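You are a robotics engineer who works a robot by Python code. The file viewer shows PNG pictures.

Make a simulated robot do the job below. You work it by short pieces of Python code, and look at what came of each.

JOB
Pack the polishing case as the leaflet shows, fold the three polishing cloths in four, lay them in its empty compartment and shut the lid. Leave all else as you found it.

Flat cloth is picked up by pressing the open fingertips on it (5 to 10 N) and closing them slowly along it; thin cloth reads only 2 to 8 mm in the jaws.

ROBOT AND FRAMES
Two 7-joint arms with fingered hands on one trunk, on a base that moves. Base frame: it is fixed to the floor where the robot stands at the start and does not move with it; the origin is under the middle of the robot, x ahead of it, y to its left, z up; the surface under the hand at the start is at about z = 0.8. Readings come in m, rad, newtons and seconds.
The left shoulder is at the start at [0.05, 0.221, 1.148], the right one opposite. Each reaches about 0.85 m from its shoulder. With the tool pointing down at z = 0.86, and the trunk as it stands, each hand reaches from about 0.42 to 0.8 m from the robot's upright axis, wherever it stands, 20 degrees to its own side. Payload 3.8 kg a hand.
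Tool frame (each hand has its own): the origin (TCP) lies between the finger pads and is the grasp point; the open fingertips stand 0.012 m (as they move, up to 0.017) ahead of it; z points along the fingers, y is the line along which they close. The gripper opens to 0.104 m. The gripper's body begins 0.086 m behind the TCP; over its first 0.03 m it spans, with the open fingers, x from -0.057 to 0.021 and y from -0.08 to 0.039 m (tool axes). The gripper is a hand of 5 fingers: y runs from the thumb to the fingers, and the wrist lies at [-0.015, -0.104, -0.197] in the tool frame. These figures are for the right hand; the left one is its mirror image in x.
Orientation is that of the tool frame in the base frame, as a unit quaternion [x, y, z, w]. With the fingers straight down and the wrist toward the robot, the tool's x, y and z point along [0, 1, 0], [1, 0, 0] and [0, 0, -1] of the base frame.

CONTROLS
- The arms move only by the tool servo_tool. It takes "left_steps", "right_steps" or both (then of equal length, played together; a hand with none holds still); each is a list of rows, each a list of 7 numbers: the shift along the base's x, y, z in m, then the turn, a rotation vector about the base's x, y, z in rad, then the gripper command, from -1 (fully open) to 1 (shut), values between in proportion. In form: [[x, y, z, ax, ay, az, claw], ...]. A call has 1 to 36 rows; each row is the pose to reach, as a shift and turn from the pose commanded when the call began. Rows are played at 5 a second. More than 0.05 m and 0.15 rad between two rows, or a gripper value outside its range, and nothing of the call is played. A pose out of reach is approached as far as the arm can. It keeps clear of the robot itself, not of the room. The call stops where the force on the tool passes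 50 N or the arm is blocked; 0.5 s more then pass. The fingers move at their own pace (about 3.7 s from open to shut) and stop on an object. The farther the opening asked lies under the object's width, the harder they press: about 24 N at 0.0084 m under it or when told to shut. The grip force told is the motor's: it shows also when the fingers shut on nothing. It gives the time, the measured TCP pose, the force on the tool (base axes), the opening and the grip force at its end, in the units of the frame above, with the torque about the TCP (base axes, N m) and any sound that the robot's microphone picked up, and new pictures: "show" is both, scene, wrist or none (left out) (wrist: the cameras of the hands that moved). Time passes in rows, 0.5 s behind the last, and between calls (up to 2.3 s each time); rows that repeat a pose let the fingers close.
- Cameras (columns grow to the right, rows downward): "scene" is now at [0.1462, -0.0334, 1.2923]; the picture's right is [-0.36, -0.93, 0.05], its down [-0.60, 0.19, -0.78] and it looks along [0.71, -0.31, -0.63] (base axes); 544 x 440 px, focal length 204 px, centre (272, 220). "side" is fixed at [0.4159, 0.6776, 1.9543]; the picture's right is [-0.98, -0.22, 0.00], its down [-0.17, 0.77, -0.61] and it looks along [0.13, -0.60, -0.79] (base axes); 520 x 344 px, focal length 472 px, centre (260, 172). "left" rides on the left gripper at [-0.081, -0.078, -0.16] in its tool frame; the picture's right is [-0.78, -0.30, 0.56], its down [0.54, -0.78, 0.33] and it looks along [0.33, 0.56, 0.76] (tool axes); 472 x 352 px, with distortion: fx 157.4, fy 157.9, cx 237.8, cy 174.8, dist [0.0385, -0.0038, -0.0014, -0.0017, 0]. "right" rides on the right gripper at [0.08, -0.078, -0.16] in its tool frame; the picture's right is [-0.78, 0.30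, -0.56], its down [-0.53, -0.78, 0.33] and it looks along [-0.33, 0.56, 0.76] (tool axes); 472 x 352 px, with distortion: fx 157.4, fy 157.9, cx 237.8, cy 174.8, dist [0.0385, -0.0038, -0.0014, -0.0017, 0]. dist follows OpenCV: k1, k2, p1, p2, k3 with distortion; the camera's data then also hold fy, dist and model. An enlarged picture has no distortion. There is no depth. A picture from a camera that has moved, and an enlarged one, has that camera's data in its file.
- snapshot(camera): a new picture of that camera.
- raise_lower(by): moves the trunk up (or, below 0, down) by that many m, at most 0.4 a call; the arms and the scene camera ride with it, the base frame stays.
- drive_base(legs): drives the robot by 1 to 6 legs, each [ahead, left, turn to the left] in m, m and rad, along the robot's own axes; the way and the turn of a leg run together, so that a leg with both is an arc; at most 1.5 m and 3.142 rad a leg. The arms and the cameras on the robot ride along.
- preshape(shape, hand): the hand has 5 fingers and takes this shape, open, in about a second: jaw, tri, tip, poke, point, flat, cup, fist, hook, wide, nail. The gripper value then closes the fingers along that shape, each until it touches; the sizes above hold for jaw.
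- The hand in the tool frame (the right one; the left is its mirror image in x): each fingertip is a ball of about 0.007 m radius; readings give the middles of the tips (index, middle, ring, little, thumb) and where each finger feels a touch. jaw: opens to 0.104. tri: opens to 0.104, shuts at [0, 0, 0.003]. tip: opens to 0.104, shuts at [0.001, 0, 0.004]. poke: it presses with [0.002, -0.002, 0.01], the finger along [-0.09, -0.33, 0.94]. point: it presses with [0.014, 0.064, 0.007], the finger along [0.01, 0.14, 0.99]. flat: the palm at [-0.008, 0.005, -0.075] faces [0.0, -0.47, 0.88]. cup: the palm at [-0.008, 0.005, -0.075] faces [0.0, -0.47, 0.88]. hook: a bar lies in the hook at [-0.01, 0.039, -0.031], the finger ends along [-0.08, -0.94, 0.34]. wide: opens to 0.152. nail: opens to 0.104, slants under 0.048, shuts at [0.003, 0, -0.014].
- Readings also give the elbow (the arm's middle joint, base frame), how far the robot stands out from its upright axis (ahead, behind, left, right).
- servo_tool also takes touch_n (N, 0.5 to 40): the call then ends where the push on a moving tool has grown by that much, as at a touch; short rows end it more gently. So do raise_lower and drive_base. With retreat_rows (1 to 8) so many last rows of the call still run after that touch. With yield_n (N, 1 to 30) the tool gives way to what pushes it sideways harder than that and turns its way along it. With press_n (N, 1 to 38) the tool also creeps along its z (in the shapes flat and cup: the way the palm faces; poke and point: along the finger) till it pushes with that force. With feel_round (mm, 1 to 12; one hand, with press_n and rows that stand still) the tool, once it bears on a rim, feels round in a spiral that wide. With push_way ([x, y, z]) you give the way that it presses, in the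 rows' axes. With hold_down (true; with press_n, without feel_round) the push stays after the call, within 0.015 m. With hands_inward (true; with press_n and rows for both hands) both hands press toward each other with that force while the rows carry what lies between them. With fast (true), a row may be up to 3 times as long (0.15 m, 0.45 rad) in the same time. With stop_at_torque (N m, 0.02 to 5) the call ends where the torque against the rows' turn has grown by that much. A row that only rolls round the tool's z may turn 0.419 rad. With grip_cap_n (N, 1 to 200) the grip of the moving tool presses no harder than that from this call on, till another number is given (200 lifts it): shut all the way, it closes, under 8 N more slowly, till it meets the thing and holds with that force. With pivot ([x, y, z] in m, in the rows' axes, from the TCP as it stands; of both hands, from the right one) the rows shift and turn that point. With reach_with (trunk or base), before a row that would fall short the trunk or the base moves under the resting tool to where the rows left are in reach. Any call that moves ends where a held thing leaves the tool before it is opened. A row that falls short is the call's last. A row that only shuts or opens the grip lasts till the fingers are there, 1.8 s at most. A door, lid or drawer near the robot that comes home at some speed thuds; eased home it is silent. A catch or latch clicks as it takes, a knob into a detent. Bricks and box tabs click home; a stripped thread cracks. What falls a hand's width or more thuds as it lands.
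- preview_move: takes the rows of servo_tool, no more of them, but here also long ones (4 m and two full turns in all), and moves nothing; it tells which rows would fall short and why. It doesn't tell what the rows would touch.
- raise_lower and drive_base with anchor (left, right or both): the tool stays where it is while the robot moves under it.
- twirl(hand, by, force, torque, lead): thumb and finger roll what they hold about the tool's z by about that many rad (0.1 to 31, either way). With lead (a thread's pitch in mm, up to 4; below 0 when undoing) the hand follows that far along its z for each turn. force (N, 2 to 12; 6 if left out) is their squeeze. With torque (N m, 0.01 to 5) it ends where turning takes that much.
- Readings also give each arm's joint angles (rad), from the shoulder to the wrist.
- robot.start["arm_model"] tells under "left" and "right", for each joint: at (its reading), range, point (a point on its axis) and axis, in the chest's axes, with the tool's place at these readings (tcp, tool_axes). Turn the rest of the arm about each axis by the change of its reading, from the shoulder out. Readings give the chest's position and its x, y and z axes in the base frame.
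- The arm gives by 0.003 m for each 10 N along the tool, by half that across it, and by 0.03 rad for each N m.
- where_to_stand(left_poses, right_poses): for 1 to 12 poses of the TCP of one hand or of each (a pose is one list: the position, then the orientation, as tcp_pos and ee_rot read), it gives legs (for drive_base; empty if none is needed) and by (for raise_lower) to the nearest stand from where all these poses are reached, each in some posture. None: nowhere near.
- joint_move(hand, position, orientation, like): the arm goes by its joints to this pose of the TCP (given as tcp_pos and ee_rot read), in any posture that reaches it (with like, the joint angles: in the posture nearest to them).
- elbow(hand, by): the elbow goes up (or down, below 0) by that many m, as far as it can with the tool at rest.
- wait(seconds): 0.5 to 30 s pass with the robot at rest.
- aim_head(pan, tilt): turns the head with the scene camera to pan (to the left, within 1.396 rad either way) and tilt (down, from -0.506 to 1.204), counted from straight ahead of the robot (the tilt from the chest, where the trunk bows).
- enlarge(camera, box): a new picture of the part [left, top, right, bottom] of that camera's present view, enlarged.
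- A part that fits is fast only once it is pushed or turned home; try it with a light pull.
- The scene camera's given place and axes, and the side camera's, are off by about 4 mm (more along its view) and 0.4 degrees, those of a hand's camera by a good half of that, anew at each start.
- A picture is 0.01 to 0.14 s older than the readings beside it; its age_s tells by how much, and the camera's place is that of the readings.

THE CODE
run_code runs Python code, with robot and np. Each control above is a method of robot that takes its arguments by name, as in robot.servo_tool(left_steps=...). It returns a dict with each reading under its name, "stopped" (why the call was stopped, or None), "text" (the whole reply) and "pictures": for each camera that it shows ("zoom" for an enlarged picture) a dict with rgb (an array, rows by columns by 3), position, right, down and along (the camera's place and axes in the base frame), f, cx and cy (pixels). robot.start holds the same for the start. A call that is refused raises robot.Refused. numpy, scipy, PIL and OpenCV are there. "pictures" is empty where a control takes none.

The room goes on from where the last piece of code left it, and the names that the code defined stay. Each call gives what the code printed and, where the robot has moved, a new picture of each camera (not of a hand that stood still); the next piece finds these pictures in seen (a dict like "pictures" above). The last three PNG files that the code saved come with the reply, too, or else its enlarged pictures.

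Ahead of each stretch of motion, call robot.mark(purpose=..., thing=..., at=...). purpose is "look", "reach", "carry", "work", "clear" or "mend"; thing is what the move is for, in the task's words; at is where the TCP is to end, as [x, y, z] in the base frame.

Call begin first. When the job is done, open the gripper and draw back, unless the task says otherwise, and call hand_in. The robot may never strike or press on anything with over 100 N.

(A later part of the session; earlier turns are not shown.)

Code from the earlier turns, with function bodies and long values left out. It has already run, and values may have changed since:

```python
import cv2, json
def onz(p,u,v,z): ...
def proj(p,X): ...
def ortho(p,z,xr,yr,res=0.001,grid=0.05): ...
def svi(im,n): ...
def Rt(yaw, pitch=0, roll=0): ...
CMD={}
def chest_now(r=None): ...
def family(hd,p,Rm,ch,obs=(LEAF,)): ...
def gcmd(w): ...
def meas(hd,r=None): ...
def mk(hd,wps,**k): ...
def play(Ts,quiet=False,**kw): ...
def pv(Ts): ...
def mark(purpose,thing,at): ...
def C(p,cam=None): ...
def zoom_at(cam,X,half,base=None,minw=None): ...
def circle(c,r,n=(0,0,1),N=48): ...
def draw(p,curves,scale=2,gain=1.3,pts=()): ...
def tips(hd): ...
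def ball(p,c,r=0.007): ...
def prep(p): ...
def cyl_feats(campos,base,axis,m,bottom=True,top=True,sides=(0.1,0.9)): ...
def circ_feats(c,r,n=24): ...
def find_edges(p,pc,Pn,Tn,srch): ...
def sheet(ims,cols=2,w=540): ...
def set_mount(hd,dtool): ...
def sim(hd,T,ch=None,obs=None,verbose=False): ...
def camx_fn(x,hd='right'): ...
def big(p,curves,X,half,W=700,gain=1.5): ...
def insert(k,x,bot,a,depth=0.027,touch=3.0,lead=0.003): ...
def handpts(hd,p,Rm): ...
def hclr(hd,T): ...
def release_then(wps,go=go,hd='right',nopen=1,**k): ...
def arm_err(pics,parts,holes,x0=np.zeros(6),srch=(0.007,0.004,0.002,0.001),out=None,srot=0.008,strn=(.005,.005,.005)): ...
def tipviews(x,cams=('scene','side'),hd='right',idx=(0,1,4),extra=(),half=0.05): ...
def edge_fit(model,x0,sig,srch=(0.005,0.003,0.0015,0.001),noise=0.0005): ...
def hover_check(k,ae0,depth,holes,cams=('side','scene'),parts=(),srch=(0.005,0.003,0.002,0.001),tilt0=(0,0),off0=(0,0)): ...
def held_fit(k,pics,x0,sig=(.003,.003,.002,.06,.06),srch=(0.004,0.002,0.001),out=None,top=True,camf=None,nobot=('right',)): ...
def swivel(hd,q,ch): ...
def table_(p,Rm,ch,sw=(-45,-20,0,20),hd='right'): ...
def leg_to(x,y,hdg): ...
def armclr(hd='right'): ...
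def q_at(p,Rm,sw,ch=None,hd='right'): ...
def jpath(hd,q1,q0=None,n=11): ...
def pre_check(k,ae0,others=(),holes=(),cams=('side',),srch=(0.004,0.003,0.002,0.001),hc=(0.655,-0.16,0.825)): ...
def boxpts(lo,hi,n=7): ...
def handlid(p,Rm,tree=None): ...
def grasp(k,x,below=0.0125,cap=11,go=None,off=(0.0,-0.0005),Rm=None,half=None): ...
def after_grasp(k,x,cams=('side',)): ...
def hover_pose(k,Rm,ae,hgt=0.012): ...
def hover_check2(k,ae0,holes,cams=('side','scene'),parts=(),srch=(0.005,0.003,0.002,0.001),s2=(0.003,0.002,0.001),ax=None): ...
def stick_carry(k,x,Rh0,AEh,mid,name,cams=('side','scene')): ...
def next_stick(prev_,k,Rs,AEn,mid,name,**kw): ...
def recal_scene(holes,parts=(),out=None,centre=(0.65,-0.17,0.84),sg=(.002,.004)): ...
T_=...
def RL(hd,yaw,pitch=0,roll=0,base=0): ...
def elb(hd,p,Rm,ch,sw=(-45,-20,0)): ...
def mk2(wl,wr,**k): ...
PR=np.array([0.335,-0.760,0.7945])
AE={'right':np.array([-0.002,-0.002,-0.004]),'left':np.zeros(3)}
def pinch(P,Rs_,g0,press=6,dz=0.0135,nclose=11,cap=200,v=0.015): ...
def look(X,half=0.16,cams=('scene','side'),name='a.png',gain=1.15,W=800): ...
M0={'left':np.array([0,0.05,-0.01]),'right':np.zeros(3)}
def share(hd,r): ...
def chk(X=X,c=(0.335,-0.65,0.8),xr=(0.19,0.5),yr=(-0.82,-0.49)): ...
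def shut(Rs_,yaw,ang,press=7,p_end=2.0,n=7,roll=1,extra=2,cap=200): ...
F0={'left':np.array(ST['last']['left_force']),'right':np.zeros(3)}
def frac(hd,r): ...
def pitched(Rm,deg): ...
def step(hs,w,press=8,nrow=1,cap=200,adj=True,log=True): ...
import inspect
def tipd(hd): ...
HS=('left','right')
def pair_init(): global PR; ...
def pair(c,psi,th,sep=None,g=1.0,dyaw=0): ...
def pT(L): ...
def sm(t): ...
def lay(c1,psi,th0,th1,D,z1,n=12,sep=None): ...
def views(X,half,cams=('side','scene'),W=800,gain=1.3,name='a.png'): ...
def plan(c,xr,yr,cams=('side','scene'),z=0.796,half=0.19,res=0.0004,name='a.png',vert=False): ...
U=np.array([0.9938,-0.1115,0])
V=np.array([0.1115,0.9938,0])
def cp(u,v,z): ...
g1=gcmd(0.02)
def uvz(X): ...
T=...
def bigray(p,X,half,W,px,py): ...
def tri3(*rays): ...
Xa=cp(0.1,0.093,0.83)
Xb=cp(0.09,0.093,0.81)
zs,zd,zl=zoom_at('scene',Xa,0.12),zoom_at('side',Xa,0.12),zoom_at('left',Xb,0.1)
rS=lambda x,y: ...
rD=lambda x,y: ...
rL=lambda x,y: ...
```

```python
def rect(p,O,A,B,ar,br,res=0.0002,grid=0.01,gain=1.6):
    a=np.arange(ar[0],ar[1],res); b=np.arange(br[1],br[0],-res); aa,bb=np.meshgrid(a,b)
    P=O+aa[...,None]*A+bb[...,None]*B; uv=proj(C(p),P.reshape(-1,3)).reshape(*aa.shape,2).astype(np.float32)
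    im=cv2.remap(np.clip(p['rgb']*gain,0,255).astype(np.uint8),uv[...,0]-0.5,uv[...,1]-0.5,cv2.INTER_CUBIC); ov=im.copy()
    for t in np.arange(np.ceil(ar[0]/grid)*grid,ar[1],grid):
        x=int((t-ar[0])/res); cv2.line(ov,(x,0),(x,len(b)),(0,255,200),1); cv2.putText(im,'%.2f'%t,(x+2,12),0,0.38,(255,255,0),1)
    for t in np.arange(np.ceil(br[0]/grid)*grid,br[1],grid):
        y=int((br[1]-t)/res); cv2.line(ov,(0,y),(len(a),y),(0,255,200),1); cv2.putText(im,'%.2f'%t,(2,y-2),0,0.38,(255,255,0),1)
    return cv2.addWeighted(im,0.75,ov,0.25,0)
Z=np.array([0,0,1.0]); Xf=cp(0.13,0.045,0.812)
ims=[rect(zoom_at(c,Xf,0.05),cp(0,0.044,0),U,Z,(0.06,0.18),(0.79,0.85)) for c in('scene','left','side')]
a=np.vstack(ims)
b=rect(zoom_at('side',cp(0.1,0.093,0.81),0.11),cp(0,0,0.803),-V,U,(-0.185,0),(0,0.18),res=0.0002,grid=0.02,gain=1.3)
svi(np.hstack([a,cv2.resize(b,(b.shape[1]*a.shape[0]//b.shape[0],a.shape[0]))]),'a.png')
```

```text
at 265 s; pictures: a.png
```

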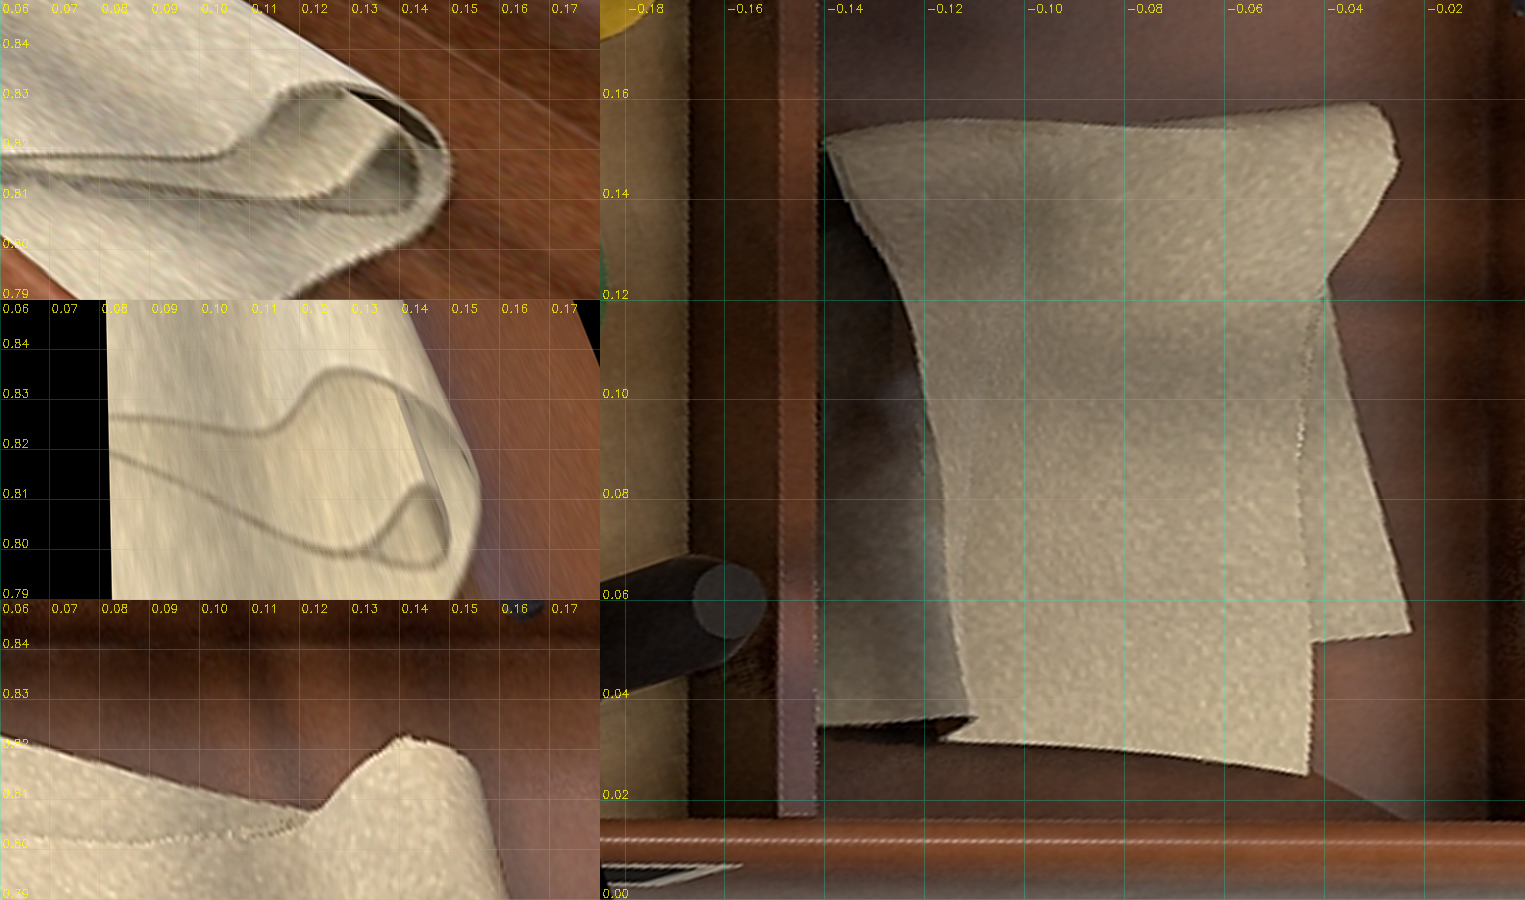

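```python
Rn=Rt(-6.4,-10)
T=mk('left',[(cp(0.114,0.064,0.855),Rn,g1)],v=0.02)+[(cp(u_,0.064,z_),Rn,g1) for u_,z_ in((0.114,0.842),(0.115,0.833),(0.117,0.829),(0.122,0.828),(0.128,0.828),(0.134,0.828),(0.139,0.828),(0.140,0.834),(0.139,0.848),(0.135,0.866))]
print(len(T),pv({'left':T}))
mark('work','fold the cream polishing cloth',cp(0.139,0.064,0.828))
r=play({'left':T})
views(cp(0.1,0.093,0.83),0.12,('scene','side')); views(cp(0.09,0.093,0.81),0.1,('left',),name='b.png')
```

```text
15 every row is in reach
t 268.6 stopped: None
  left [ 0.6623 -0.3909  0.8665] ypr [-6.6  9.9  0.1] F [0.6, 0.1, 0.1] w 0.0213 gf 0.0 q [1.69, 0.45, -1.14, 0.73, 1.11, -1.27, 0.2] elb [0.277, -0.2961, 1.0371]
  | left joints allow a turn about the tool's z of: [0.349, -0.873]
at 269 s; pictures: scene, left, side, a.png, b.png
```

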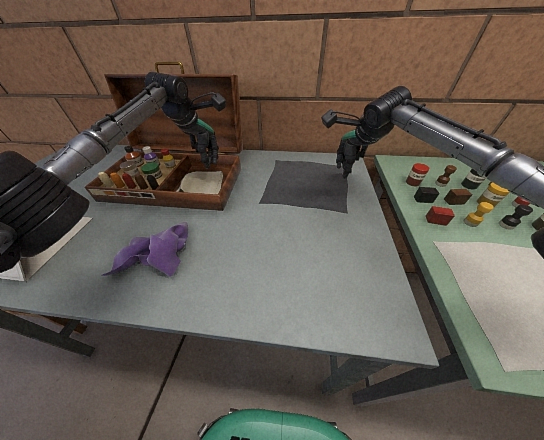

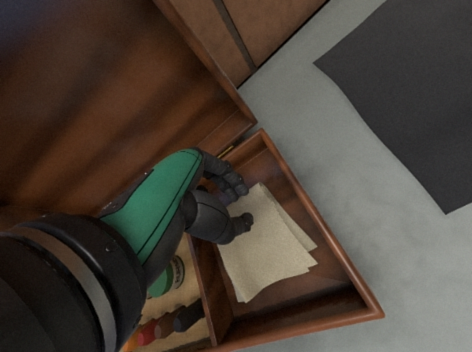

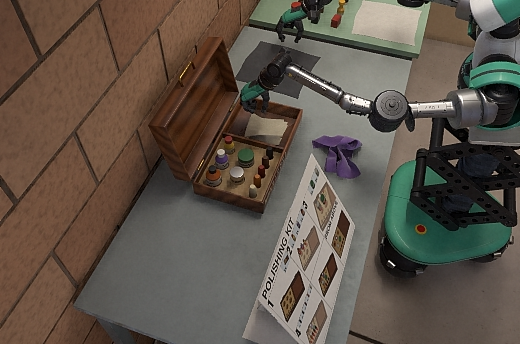

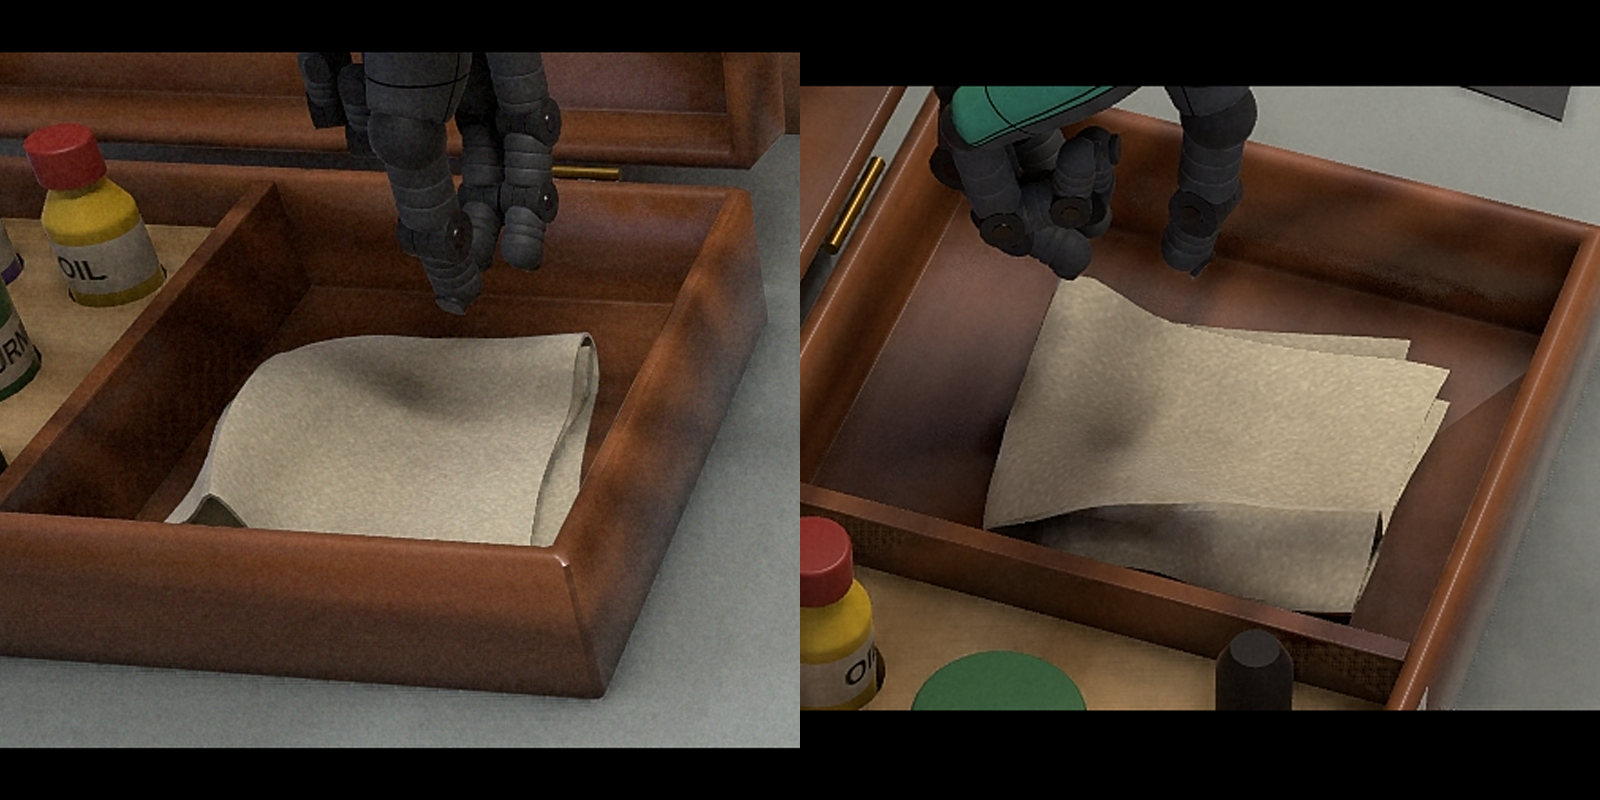

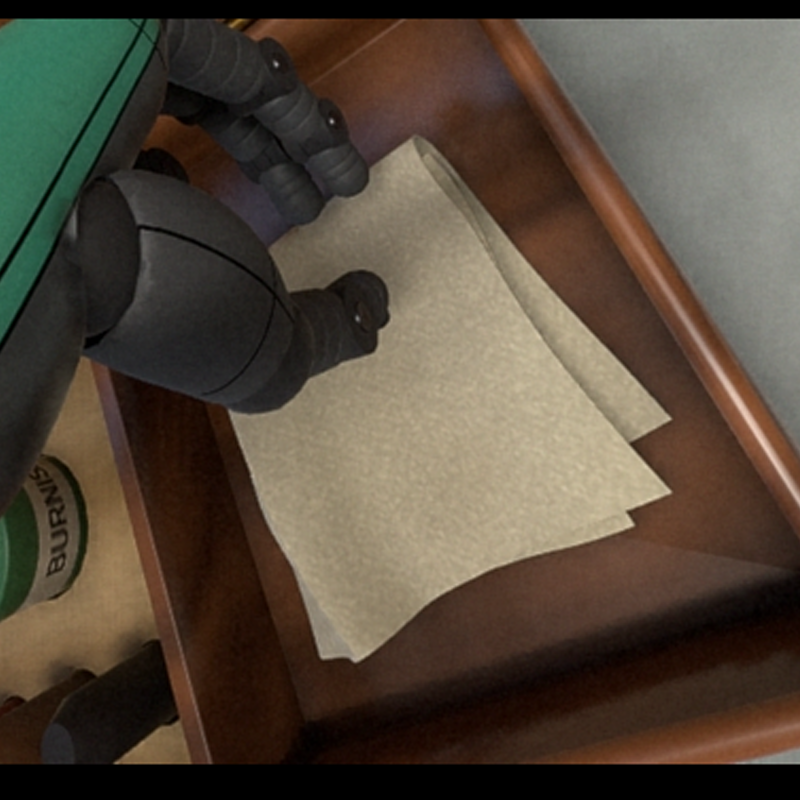

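```python
zs,zd,zl=zoom_at('scene',Xa,0.12),zoom_at('side',Xa,0.12),zoom_at('left',Xb,0.1)
for nm,rs in (('top corner',(rD(1449,370),rL(671,492))),('inner corner',(rD(1450,402),rL(634,526))),('bottom corner',(rD(1410,340),rL(671,419))),('crest near left',(rD(1380,512),rL(358,660),rS(211,495))),('wall foot',(rD(1352,611),rL(320,657)))):
    x,e=tri3(*rs); print(nm,uvz(x),round(e,4))
Xf=cp(0.04,0.13,0.815)
ims=[rect(zoom_at(c,Xf,0.06),cp(0.036,0,0),-V,Z,(-0.18,-0.04),(0.79,0.85)) for c in('scene','left')]
svi(np.hstack([np.vstack(ims),big(zoom_at('side',Xf,0.05),[],Xf,0.05,ims[0].shape[0]*2,1.6)]),'a.png')
```

```text
top corner [[0.0389 0.0317 0.8035]] 0.0002
inner corner [[0.0345 0.0452 0.8041]] 0.0003
bottom corner [[0.0547 0.0218 0.8019]] 0.0003
crest near left [[0.0335 0.1252 0.837 ]] 0.0016
wall foot [[0.0336 0.1491 0.8187]] 0.0002
at 269 s; pictures: a.png
```

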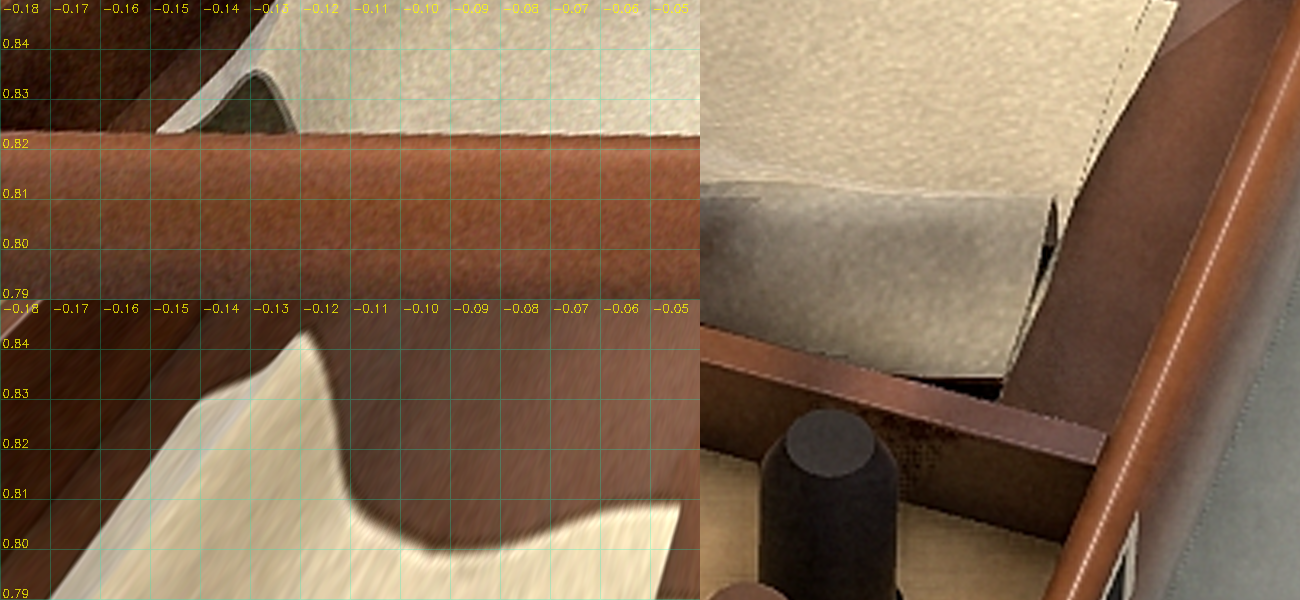

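```python
ims=[ortho(C(zoom_at(cam,(0.65,-0.688,0.8),0.19)),0.7945,(0.48,0.82),(-0.86,-0.52),0.00042,0.02) for cam in('side','scene')]
svi(np.clip(np.hstack(ims)*1.5,0,255).astype(np.uint8),'a.png')
ch=chest_now()
for hd,P_ in(('left',(0.515,-0.575,0.82)),('right',(0.478,-0.775,0.82))):
    for pit in (20,30):
        R_=RL(hd,8,pit,0,-10.6); F=[f for f in family(hd,np.array(P_),R_,ch) if f[2][1]<1.57]
        s=np.array([swivel(hd,f[2],ch) for f in F])
        print(hd,pit,[(int(s[i]),round(F[i][0],2),F[i][3].round(3).tolist()) for i in [np.abs(s-a).argmin() for a in(-40,-25,-10,5)]])
```

```text
left 20 [(-39, 0.58, [0.184, -0.248, 0.874]), (-24, 0.58, [0.207, -0.222, 0.925]), (-10, 0.58, [0.224, -0.209, 0.98]), (5, 0.58, [0.239, -0.212, 1.044])]
left 30 [(-39, 0.52, [0.161, -0.236, 0.861]), (-25, 0.52, [0.187, -0.21, 0.911]), (-9, 0.52, [0.212, -0.199, 0.969]), (5, 0.52, [0.232, -0.204, 1.031])]
right 20 [(-39, 0.44, [0.083, -0.996, 0.866]), (-25, 0.44, [0.1, -1.029, 0.92]), (-9, 0.44, [0.117, -1.047, 0.98]), (4, 0.44, [0.132, -1.049, 1.042])]
right 30 [(-40, 0.39, [0.056, -0.999, 0.854]), (-24, 0.39, [0.08, -1.035, 0.911]), (-9, 0.39, [0.104, -1.052, 0.97]), (4, 0.39, [0.125, -1.053, 1.029])]
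at 269 s; pictures: a.png
```

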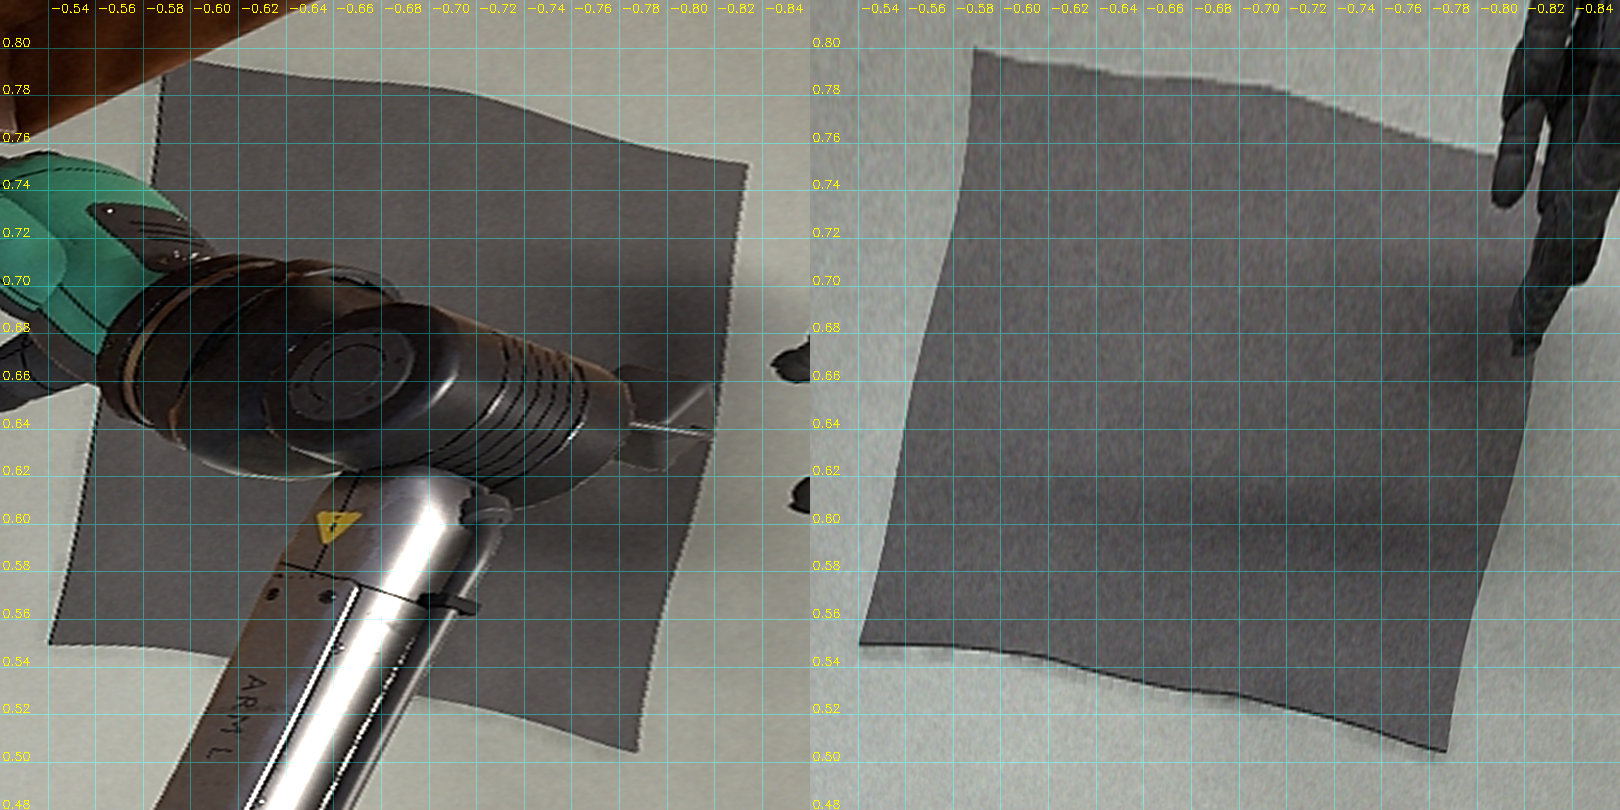

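```python
g2=gcmd(0.036); PG={'left':np.array([0.6715,-0.592,0]),'right':np.array([0.636,-0.7925,0])}
RP={'left':Rt(-15.4,0),'right':Rt(-5.4,0)}
Ts=mk2([(np.array([0.655,-0.43,0.895]),Rt(-9,-5),g2),(np.array([0.665,-0.54,0.885]),Rt(-14,0),g2),(PG['left']+[0,0,0.828],RP['left'],g2)],[(PG['right']+[0,0,0.828],RP['right'],g2)])
print(len(Ts['left']),pv(Ts),hclr('left',Ts['left']))
mark('reach','grey polishing cloth',Ts['left'][-1][0])
r=play(Ts); print(armclr('right'),armclr('left'))
for hd in HS:
    M0[hd]=np.array(r[hd+'_moment']); F0[hd]=np.array(r[hd+'_force']); print(M0[hd],F0[hd],tips(hd)[[0,1,4]]+AE[hd])
svi(tipviews(AE['left'],hd='left'),'a.png'); svi(tipviews(AE['right'],hd='right'),'b.png')
```

```text
9 every row is in reach {'leaf': 0.275, 'lid': 0.049}
t 271.0 stopped: None
  left [ 0.6714 -0.5919  0.8273] ypr [-15.1   0.2   0.1] F [0.6, -0.1, -0.1] w 0.0354 gf 0.1 q [1.64, 0.11, -1.21, 0.64, 0.97, -1.02, 0.37] elb [0.2849, -0.395, 1.017]
  right [ 0.6367 -0.7928  0.8261] ypr [-5.3  0.3 -0.2] F [0.2, 0.5, 0.1] w 0.0362 gf 0.0 q [1.65, 0.38, -1.35, 0.96, 0.98, -1.08, 0.65] elb [0.227, -0.9211, 1.0181]
  | left joints allow a turn about the tool's z of: [0.349, -0.524]
  | right joints allow a turn about the tool's z of: [0.873, -0.873]
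swivel -12 leaf 0.605 lid 0.283 swivel -22 leaf 0.274 lid 0.083
[0.03 0.09 0.  ] [ 0.6 -0.1 -0.1] [[ 0.6926 -0.6058  0.8207]
 [ 0.6972 -0.5892  0.8198]
 [ 0.6466 -0.5827  0.8215]]
[-0.08  0.03 -0.04] [0.2 0.5 0.1] [[ 0.6608 -0.7888  0.8179]
 [ 0.6581 -0.8061  0.8186]
 [ 0.6091 -0.7927  0.8194]]
at 271 s; pictures: scene, right, left, side, a.png, b.png
```

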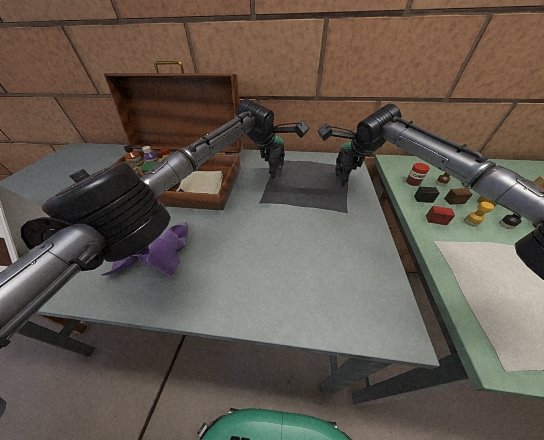

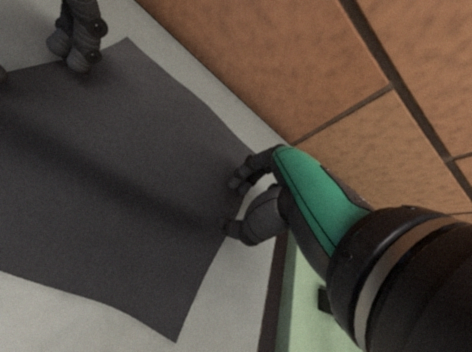

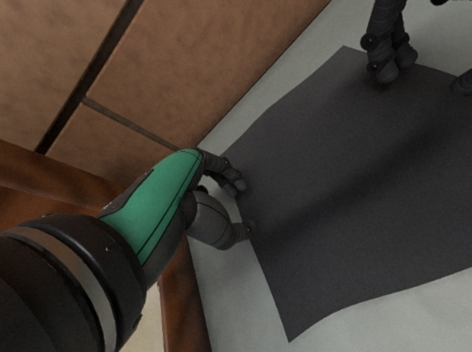

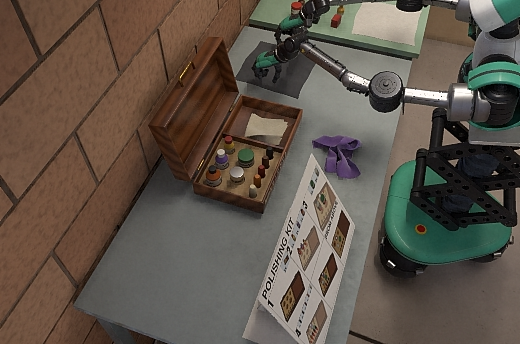

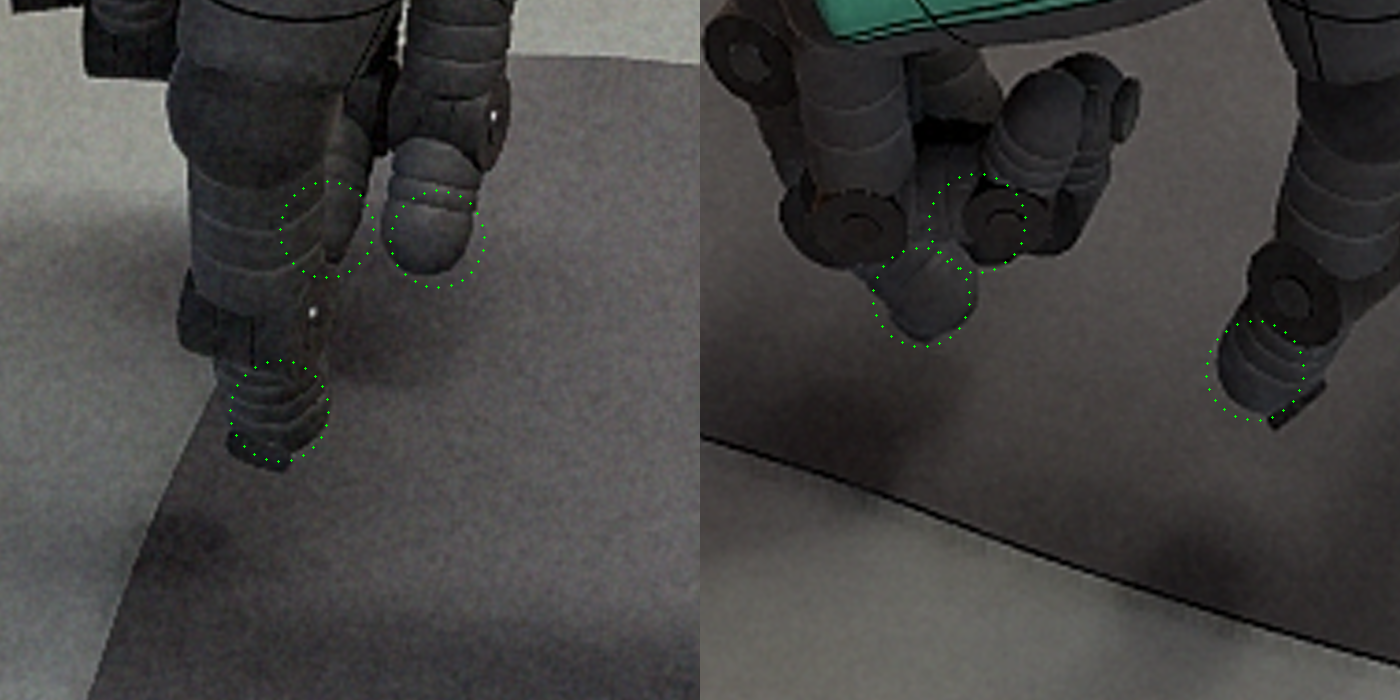

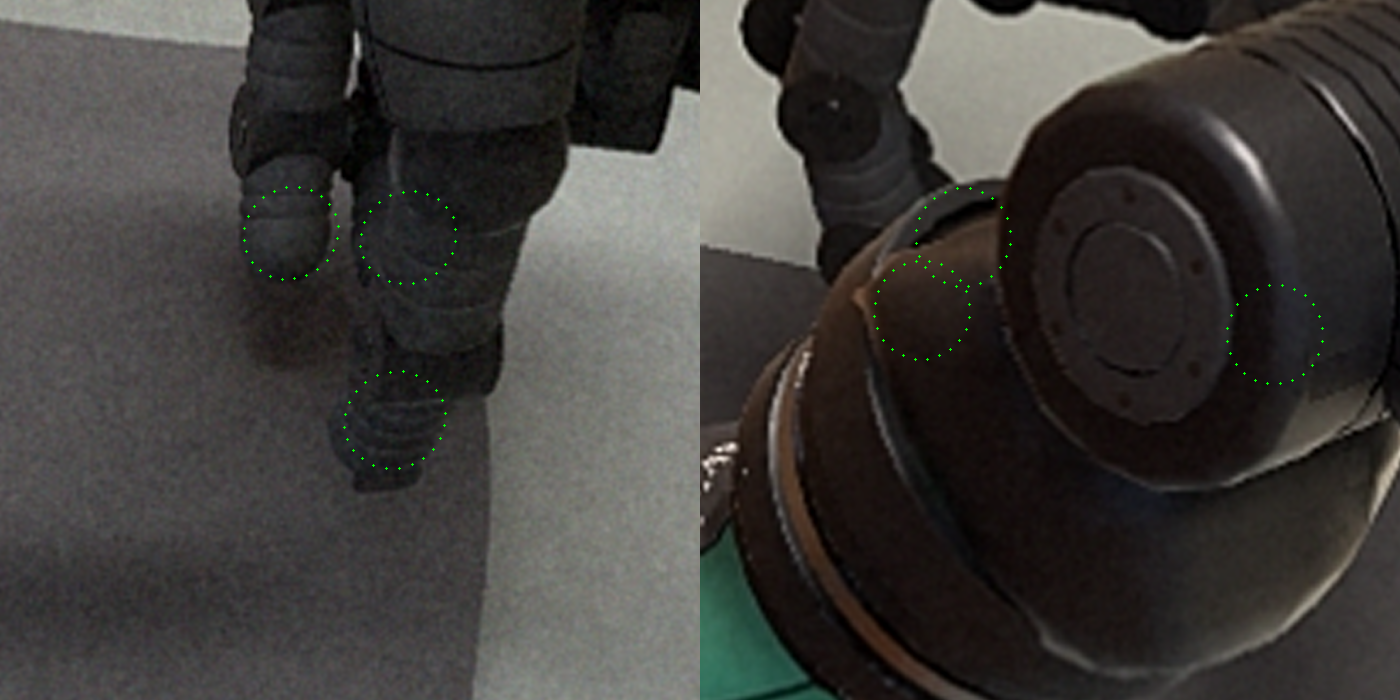

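```python
RP={'left':Rt(-15.4,0.2),'right':Rt(-5.4,0.2)}
r=play({hd:[(PG[hd]+[0,0,z+dz],RP[hd],g2) for z in(0.820,0.814,0.811)] for hd,dz in(('left',0),('right',0.002))},quiet=True); print(r['left_force'],r['right_force'])
r=step(list(HS),0.036,nrow=3,press=7)
```

```text
[0.5, -0.3, -0.1] [0.1, 0.2, 0.3]
left w 0.0367 on fingers 0.48 Fz 4.6 z 0.8064 pitch 0.20 tips y [ 0.025   0.0251 -0.0255] z [0.0035 0.0044 0.0029] gf 0.1 None
right w 0.0370 on fingers 0.27 Fz 6.7 z 0.8099 pitch 0.20 tips y [ 0.0255  0.0244 -0.0257] z [0.004  0.0034 0.0028] gf 0.0 None
at 273 s; pictures: scene, right, left, side
```

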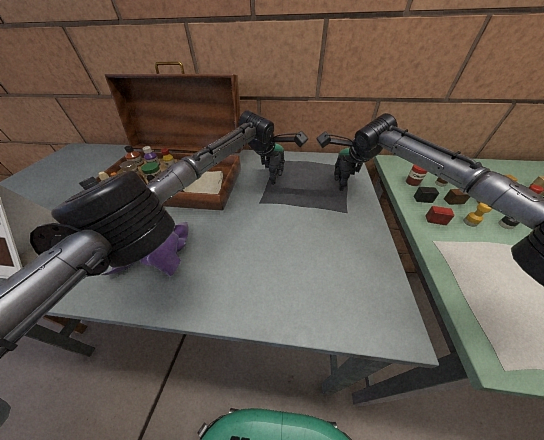

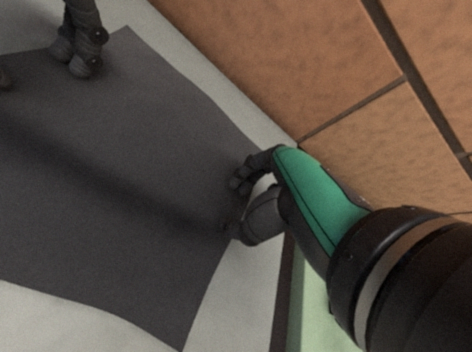

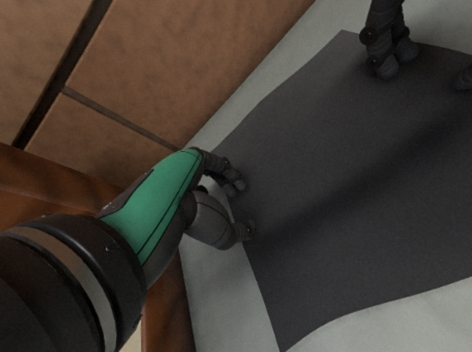

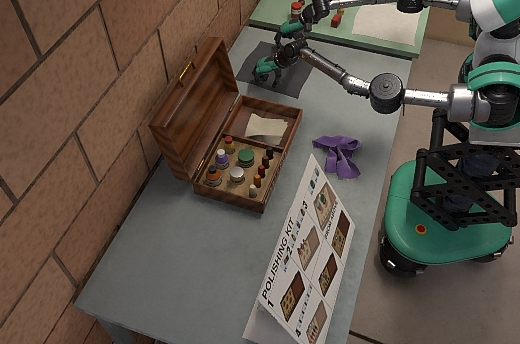

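```python
def closeup(hs,w0=0.036,n=5,press=8):
    G=[gcmd(w0)]+list(np.linspace(gcmd(w0),1,n+1)[1:])+[1.0,1.0]
    r=play({hd:[(CMD[hd][0],RP[hd],g) for g in G] for hd in hs},press_n=press,grip_cap_n=200,quiet=True)
    for hd in hs: print(hd,'w',r[hd+'_grip_width'],'gf',r[hd+'_grip_force'],'d',tipd(hd),'F',r[hd+'_force'],np.array(r[hd+'_fingertips'])[[0,1,4]].tolist(),r['stopped'])
    return r
r=closeup(HS)
def tipzoom(hs=HS,name='b.png',half=0.05,gain=2.2):
    svi(np.hstack([big(zoom_at(hd,meas(hd)[0]-[0,0,0.008],half),[],meas(hd)[0]-[0,0,0.008],half,800,gain) for hd in hs]),name)
tipzoom()
X=np.array([0.672,-0.585,0.803]); svi(np.hstack([big(zoom_at('side',X,0.06),[],X,0.06,810,2.2),np.clip(ortho(C(zoom_at('scene',(0.65,-0.688,0.8),0.19)),0.7945,(0.48,0.82),(-0.86,-0.52),0.00042,0.02)*1.6,0,255).astype(np.uint8)[:810]]),'a.png')
```

```text
left w 0.0057 gf 24.1 d [0.0151 0.0148] F [1.2, 0.0, 8.7] [[-0.0082, 0.01, 0.0034], [0.0095, 0.0058, 0.0015], [-0.002, -0.0035, 0.0005]] None
right w 0.0065 gf 24.5 d [0.0176 0.0164] F [0.7, 0.0, 7.4] [[0.0091, 0.0114, 0.0028], [-0.0073, 0.0087, 0.0026], [0.0021, -0.0046, 0.0009]] None
at 277 s; pictures: scene, right, left, side, b.png, a.png
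```

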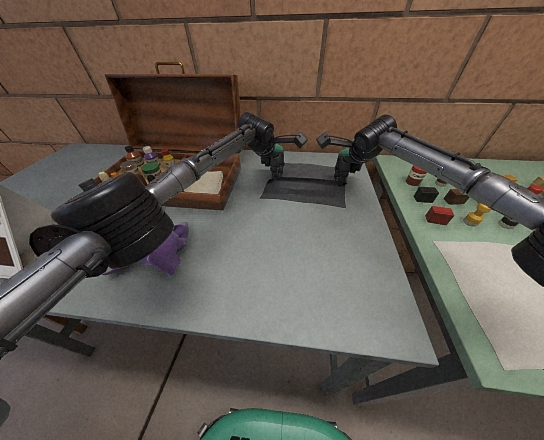

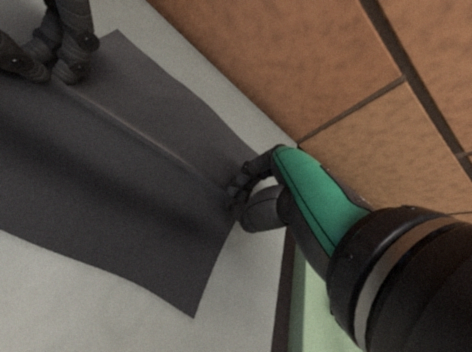

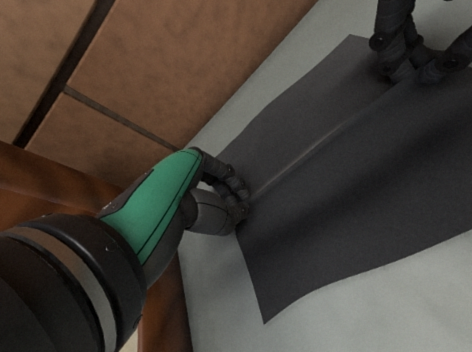

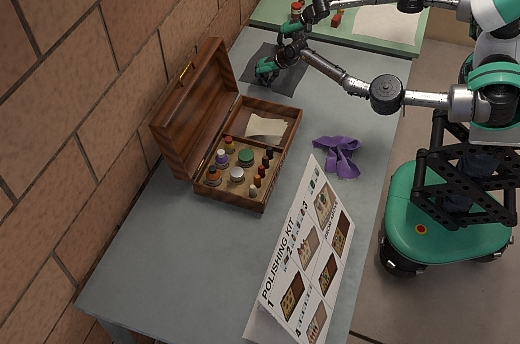

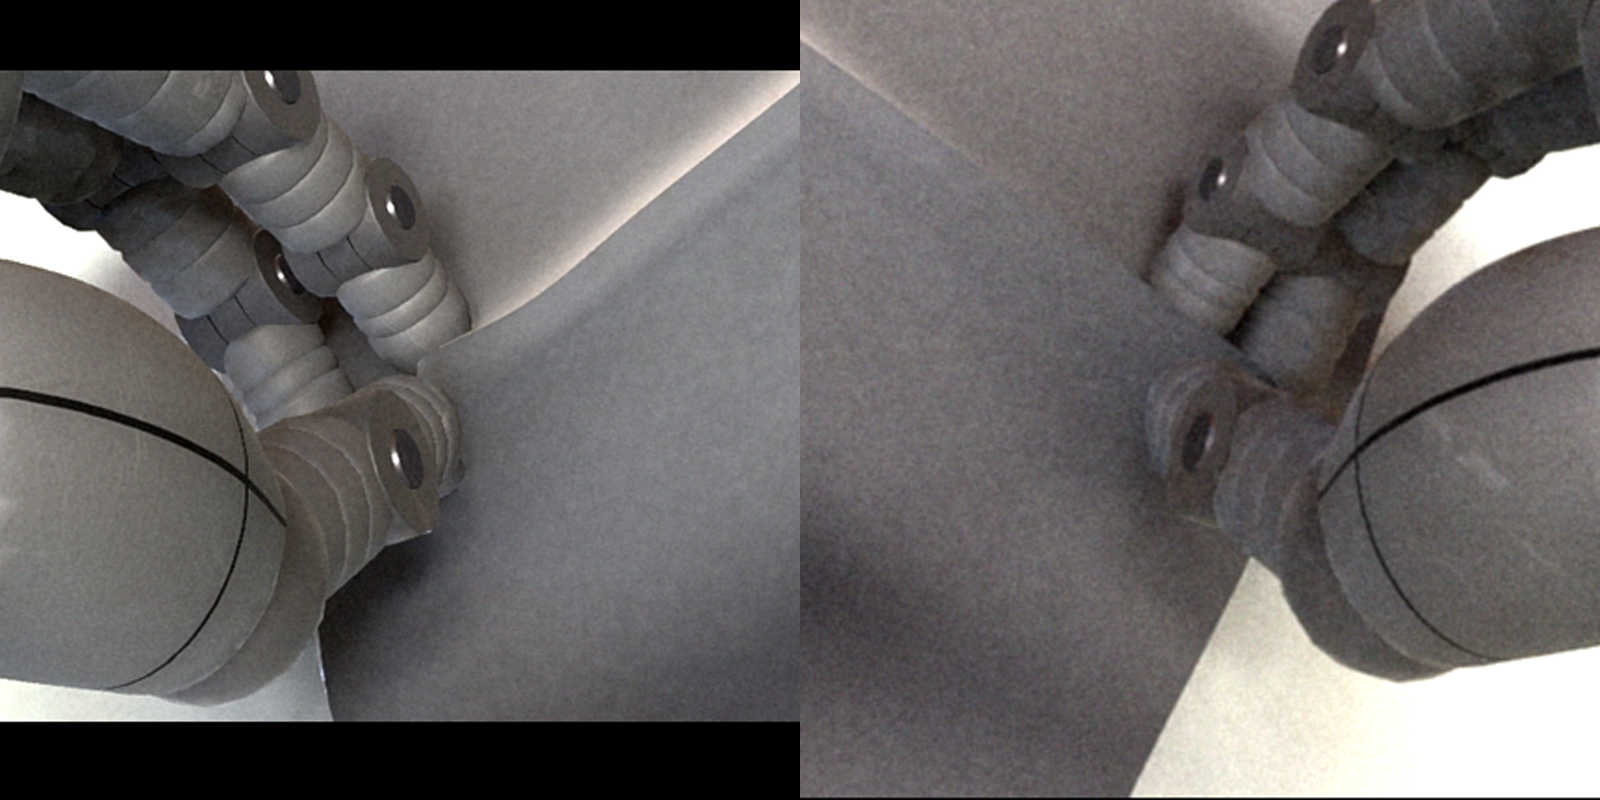

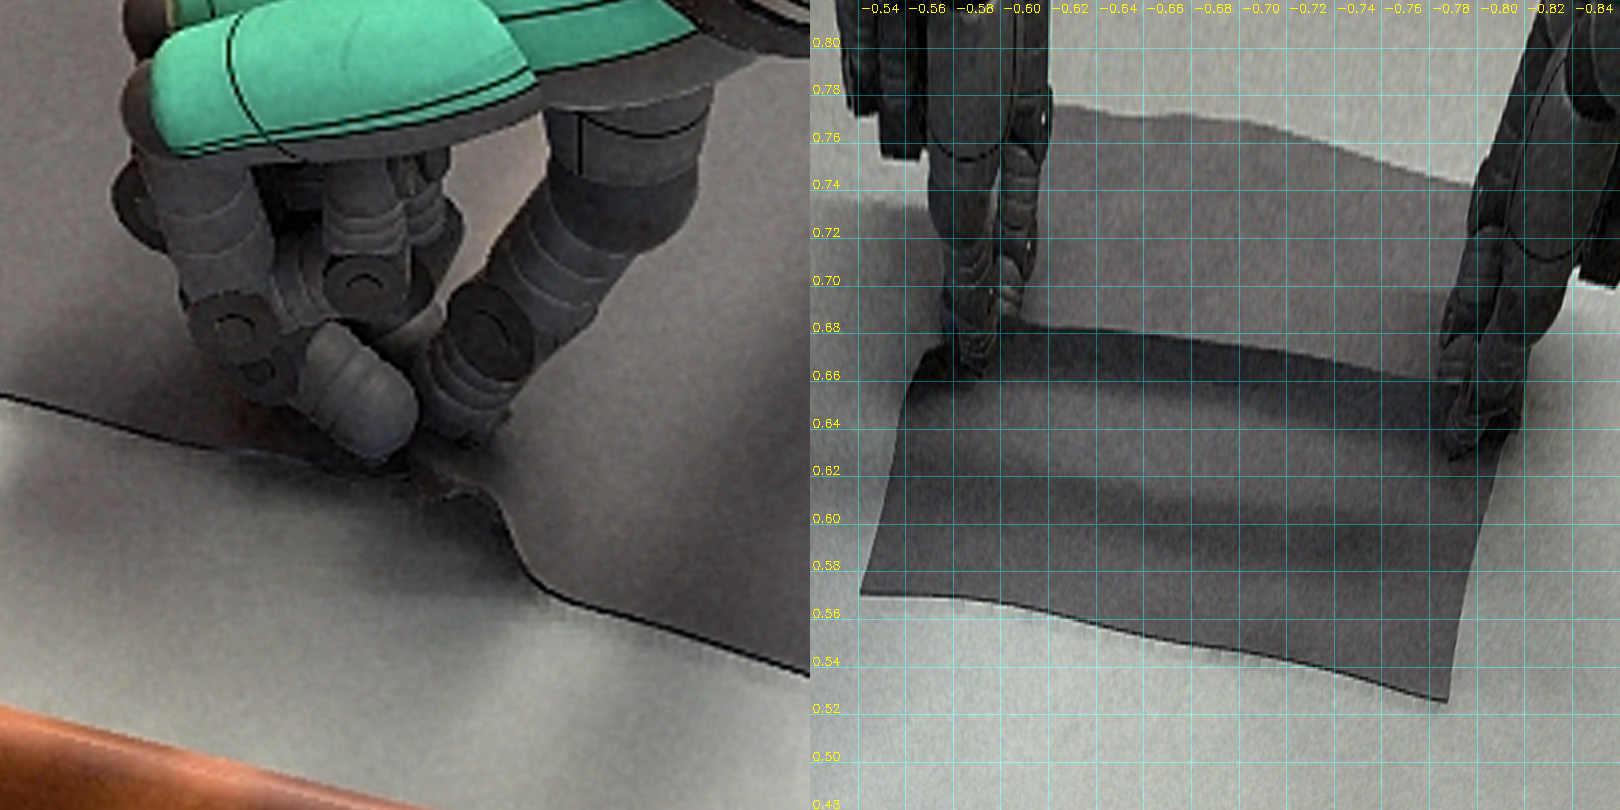

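```python
pair_init(); c0=PR['c']; ps0=PR['psi']
mark('work','fold the grey polishing cloth',(0.58,-0.79,0.925))
r=play(pT([pair(c0+[0,0,h],ps0,0) for h in(0.003,0.009,0.018,0.028)])); print(tipd('left'),tipd('right'))
tipzoom()
X=np.array([0.672,-0.585,0.815]); svi(np.hstack([big(zoom_at('side',X,0.06),[],X,0.06,800,2.2),big(zoom_at('scene',(0.65,-0.69,0.81),0.15),[],np.array((0.65,-0.69,0.81)),0.15,800,2)]),'a.png')
```

```text
pair [ 0.6542 -0.6927  0.8072] -9.847661969708138 0.20288937872643797
t 277.8 stopped: None
  left [ 0.6715 -0.5917  0.8289] ypr [-15.2  -0.1  -0.1] F [0.4, -1.0, -0.1] w 0.0019 gf 24.0 q [1.63, 0.12, -1.19, 0.66, 0.96, -1.03, 0.37] elb [0.2849, -0.3921, 1.015]
  right [ 0.6365 -0.7927  0.8287] ypr [-5.3  0.2 -0. ] F [0.0, 1.2, -0.3] w 0.0062 gf 24.4 q [1.66, 0.39, -1.36, 0.98, 0.99, -1.08, 0.66] elb [0.227, -0.9231, 1.02]
  | left joints allow a turn about the tool's z of: [0.349, -0.524]
  | right joints allow a turn about the tool's z of: [0.873, -0.873]
[0.0138 0.0107] [0.0166 0.0156]
at 278 s; pictures: scene, right, left, side, b.png, a.png
```

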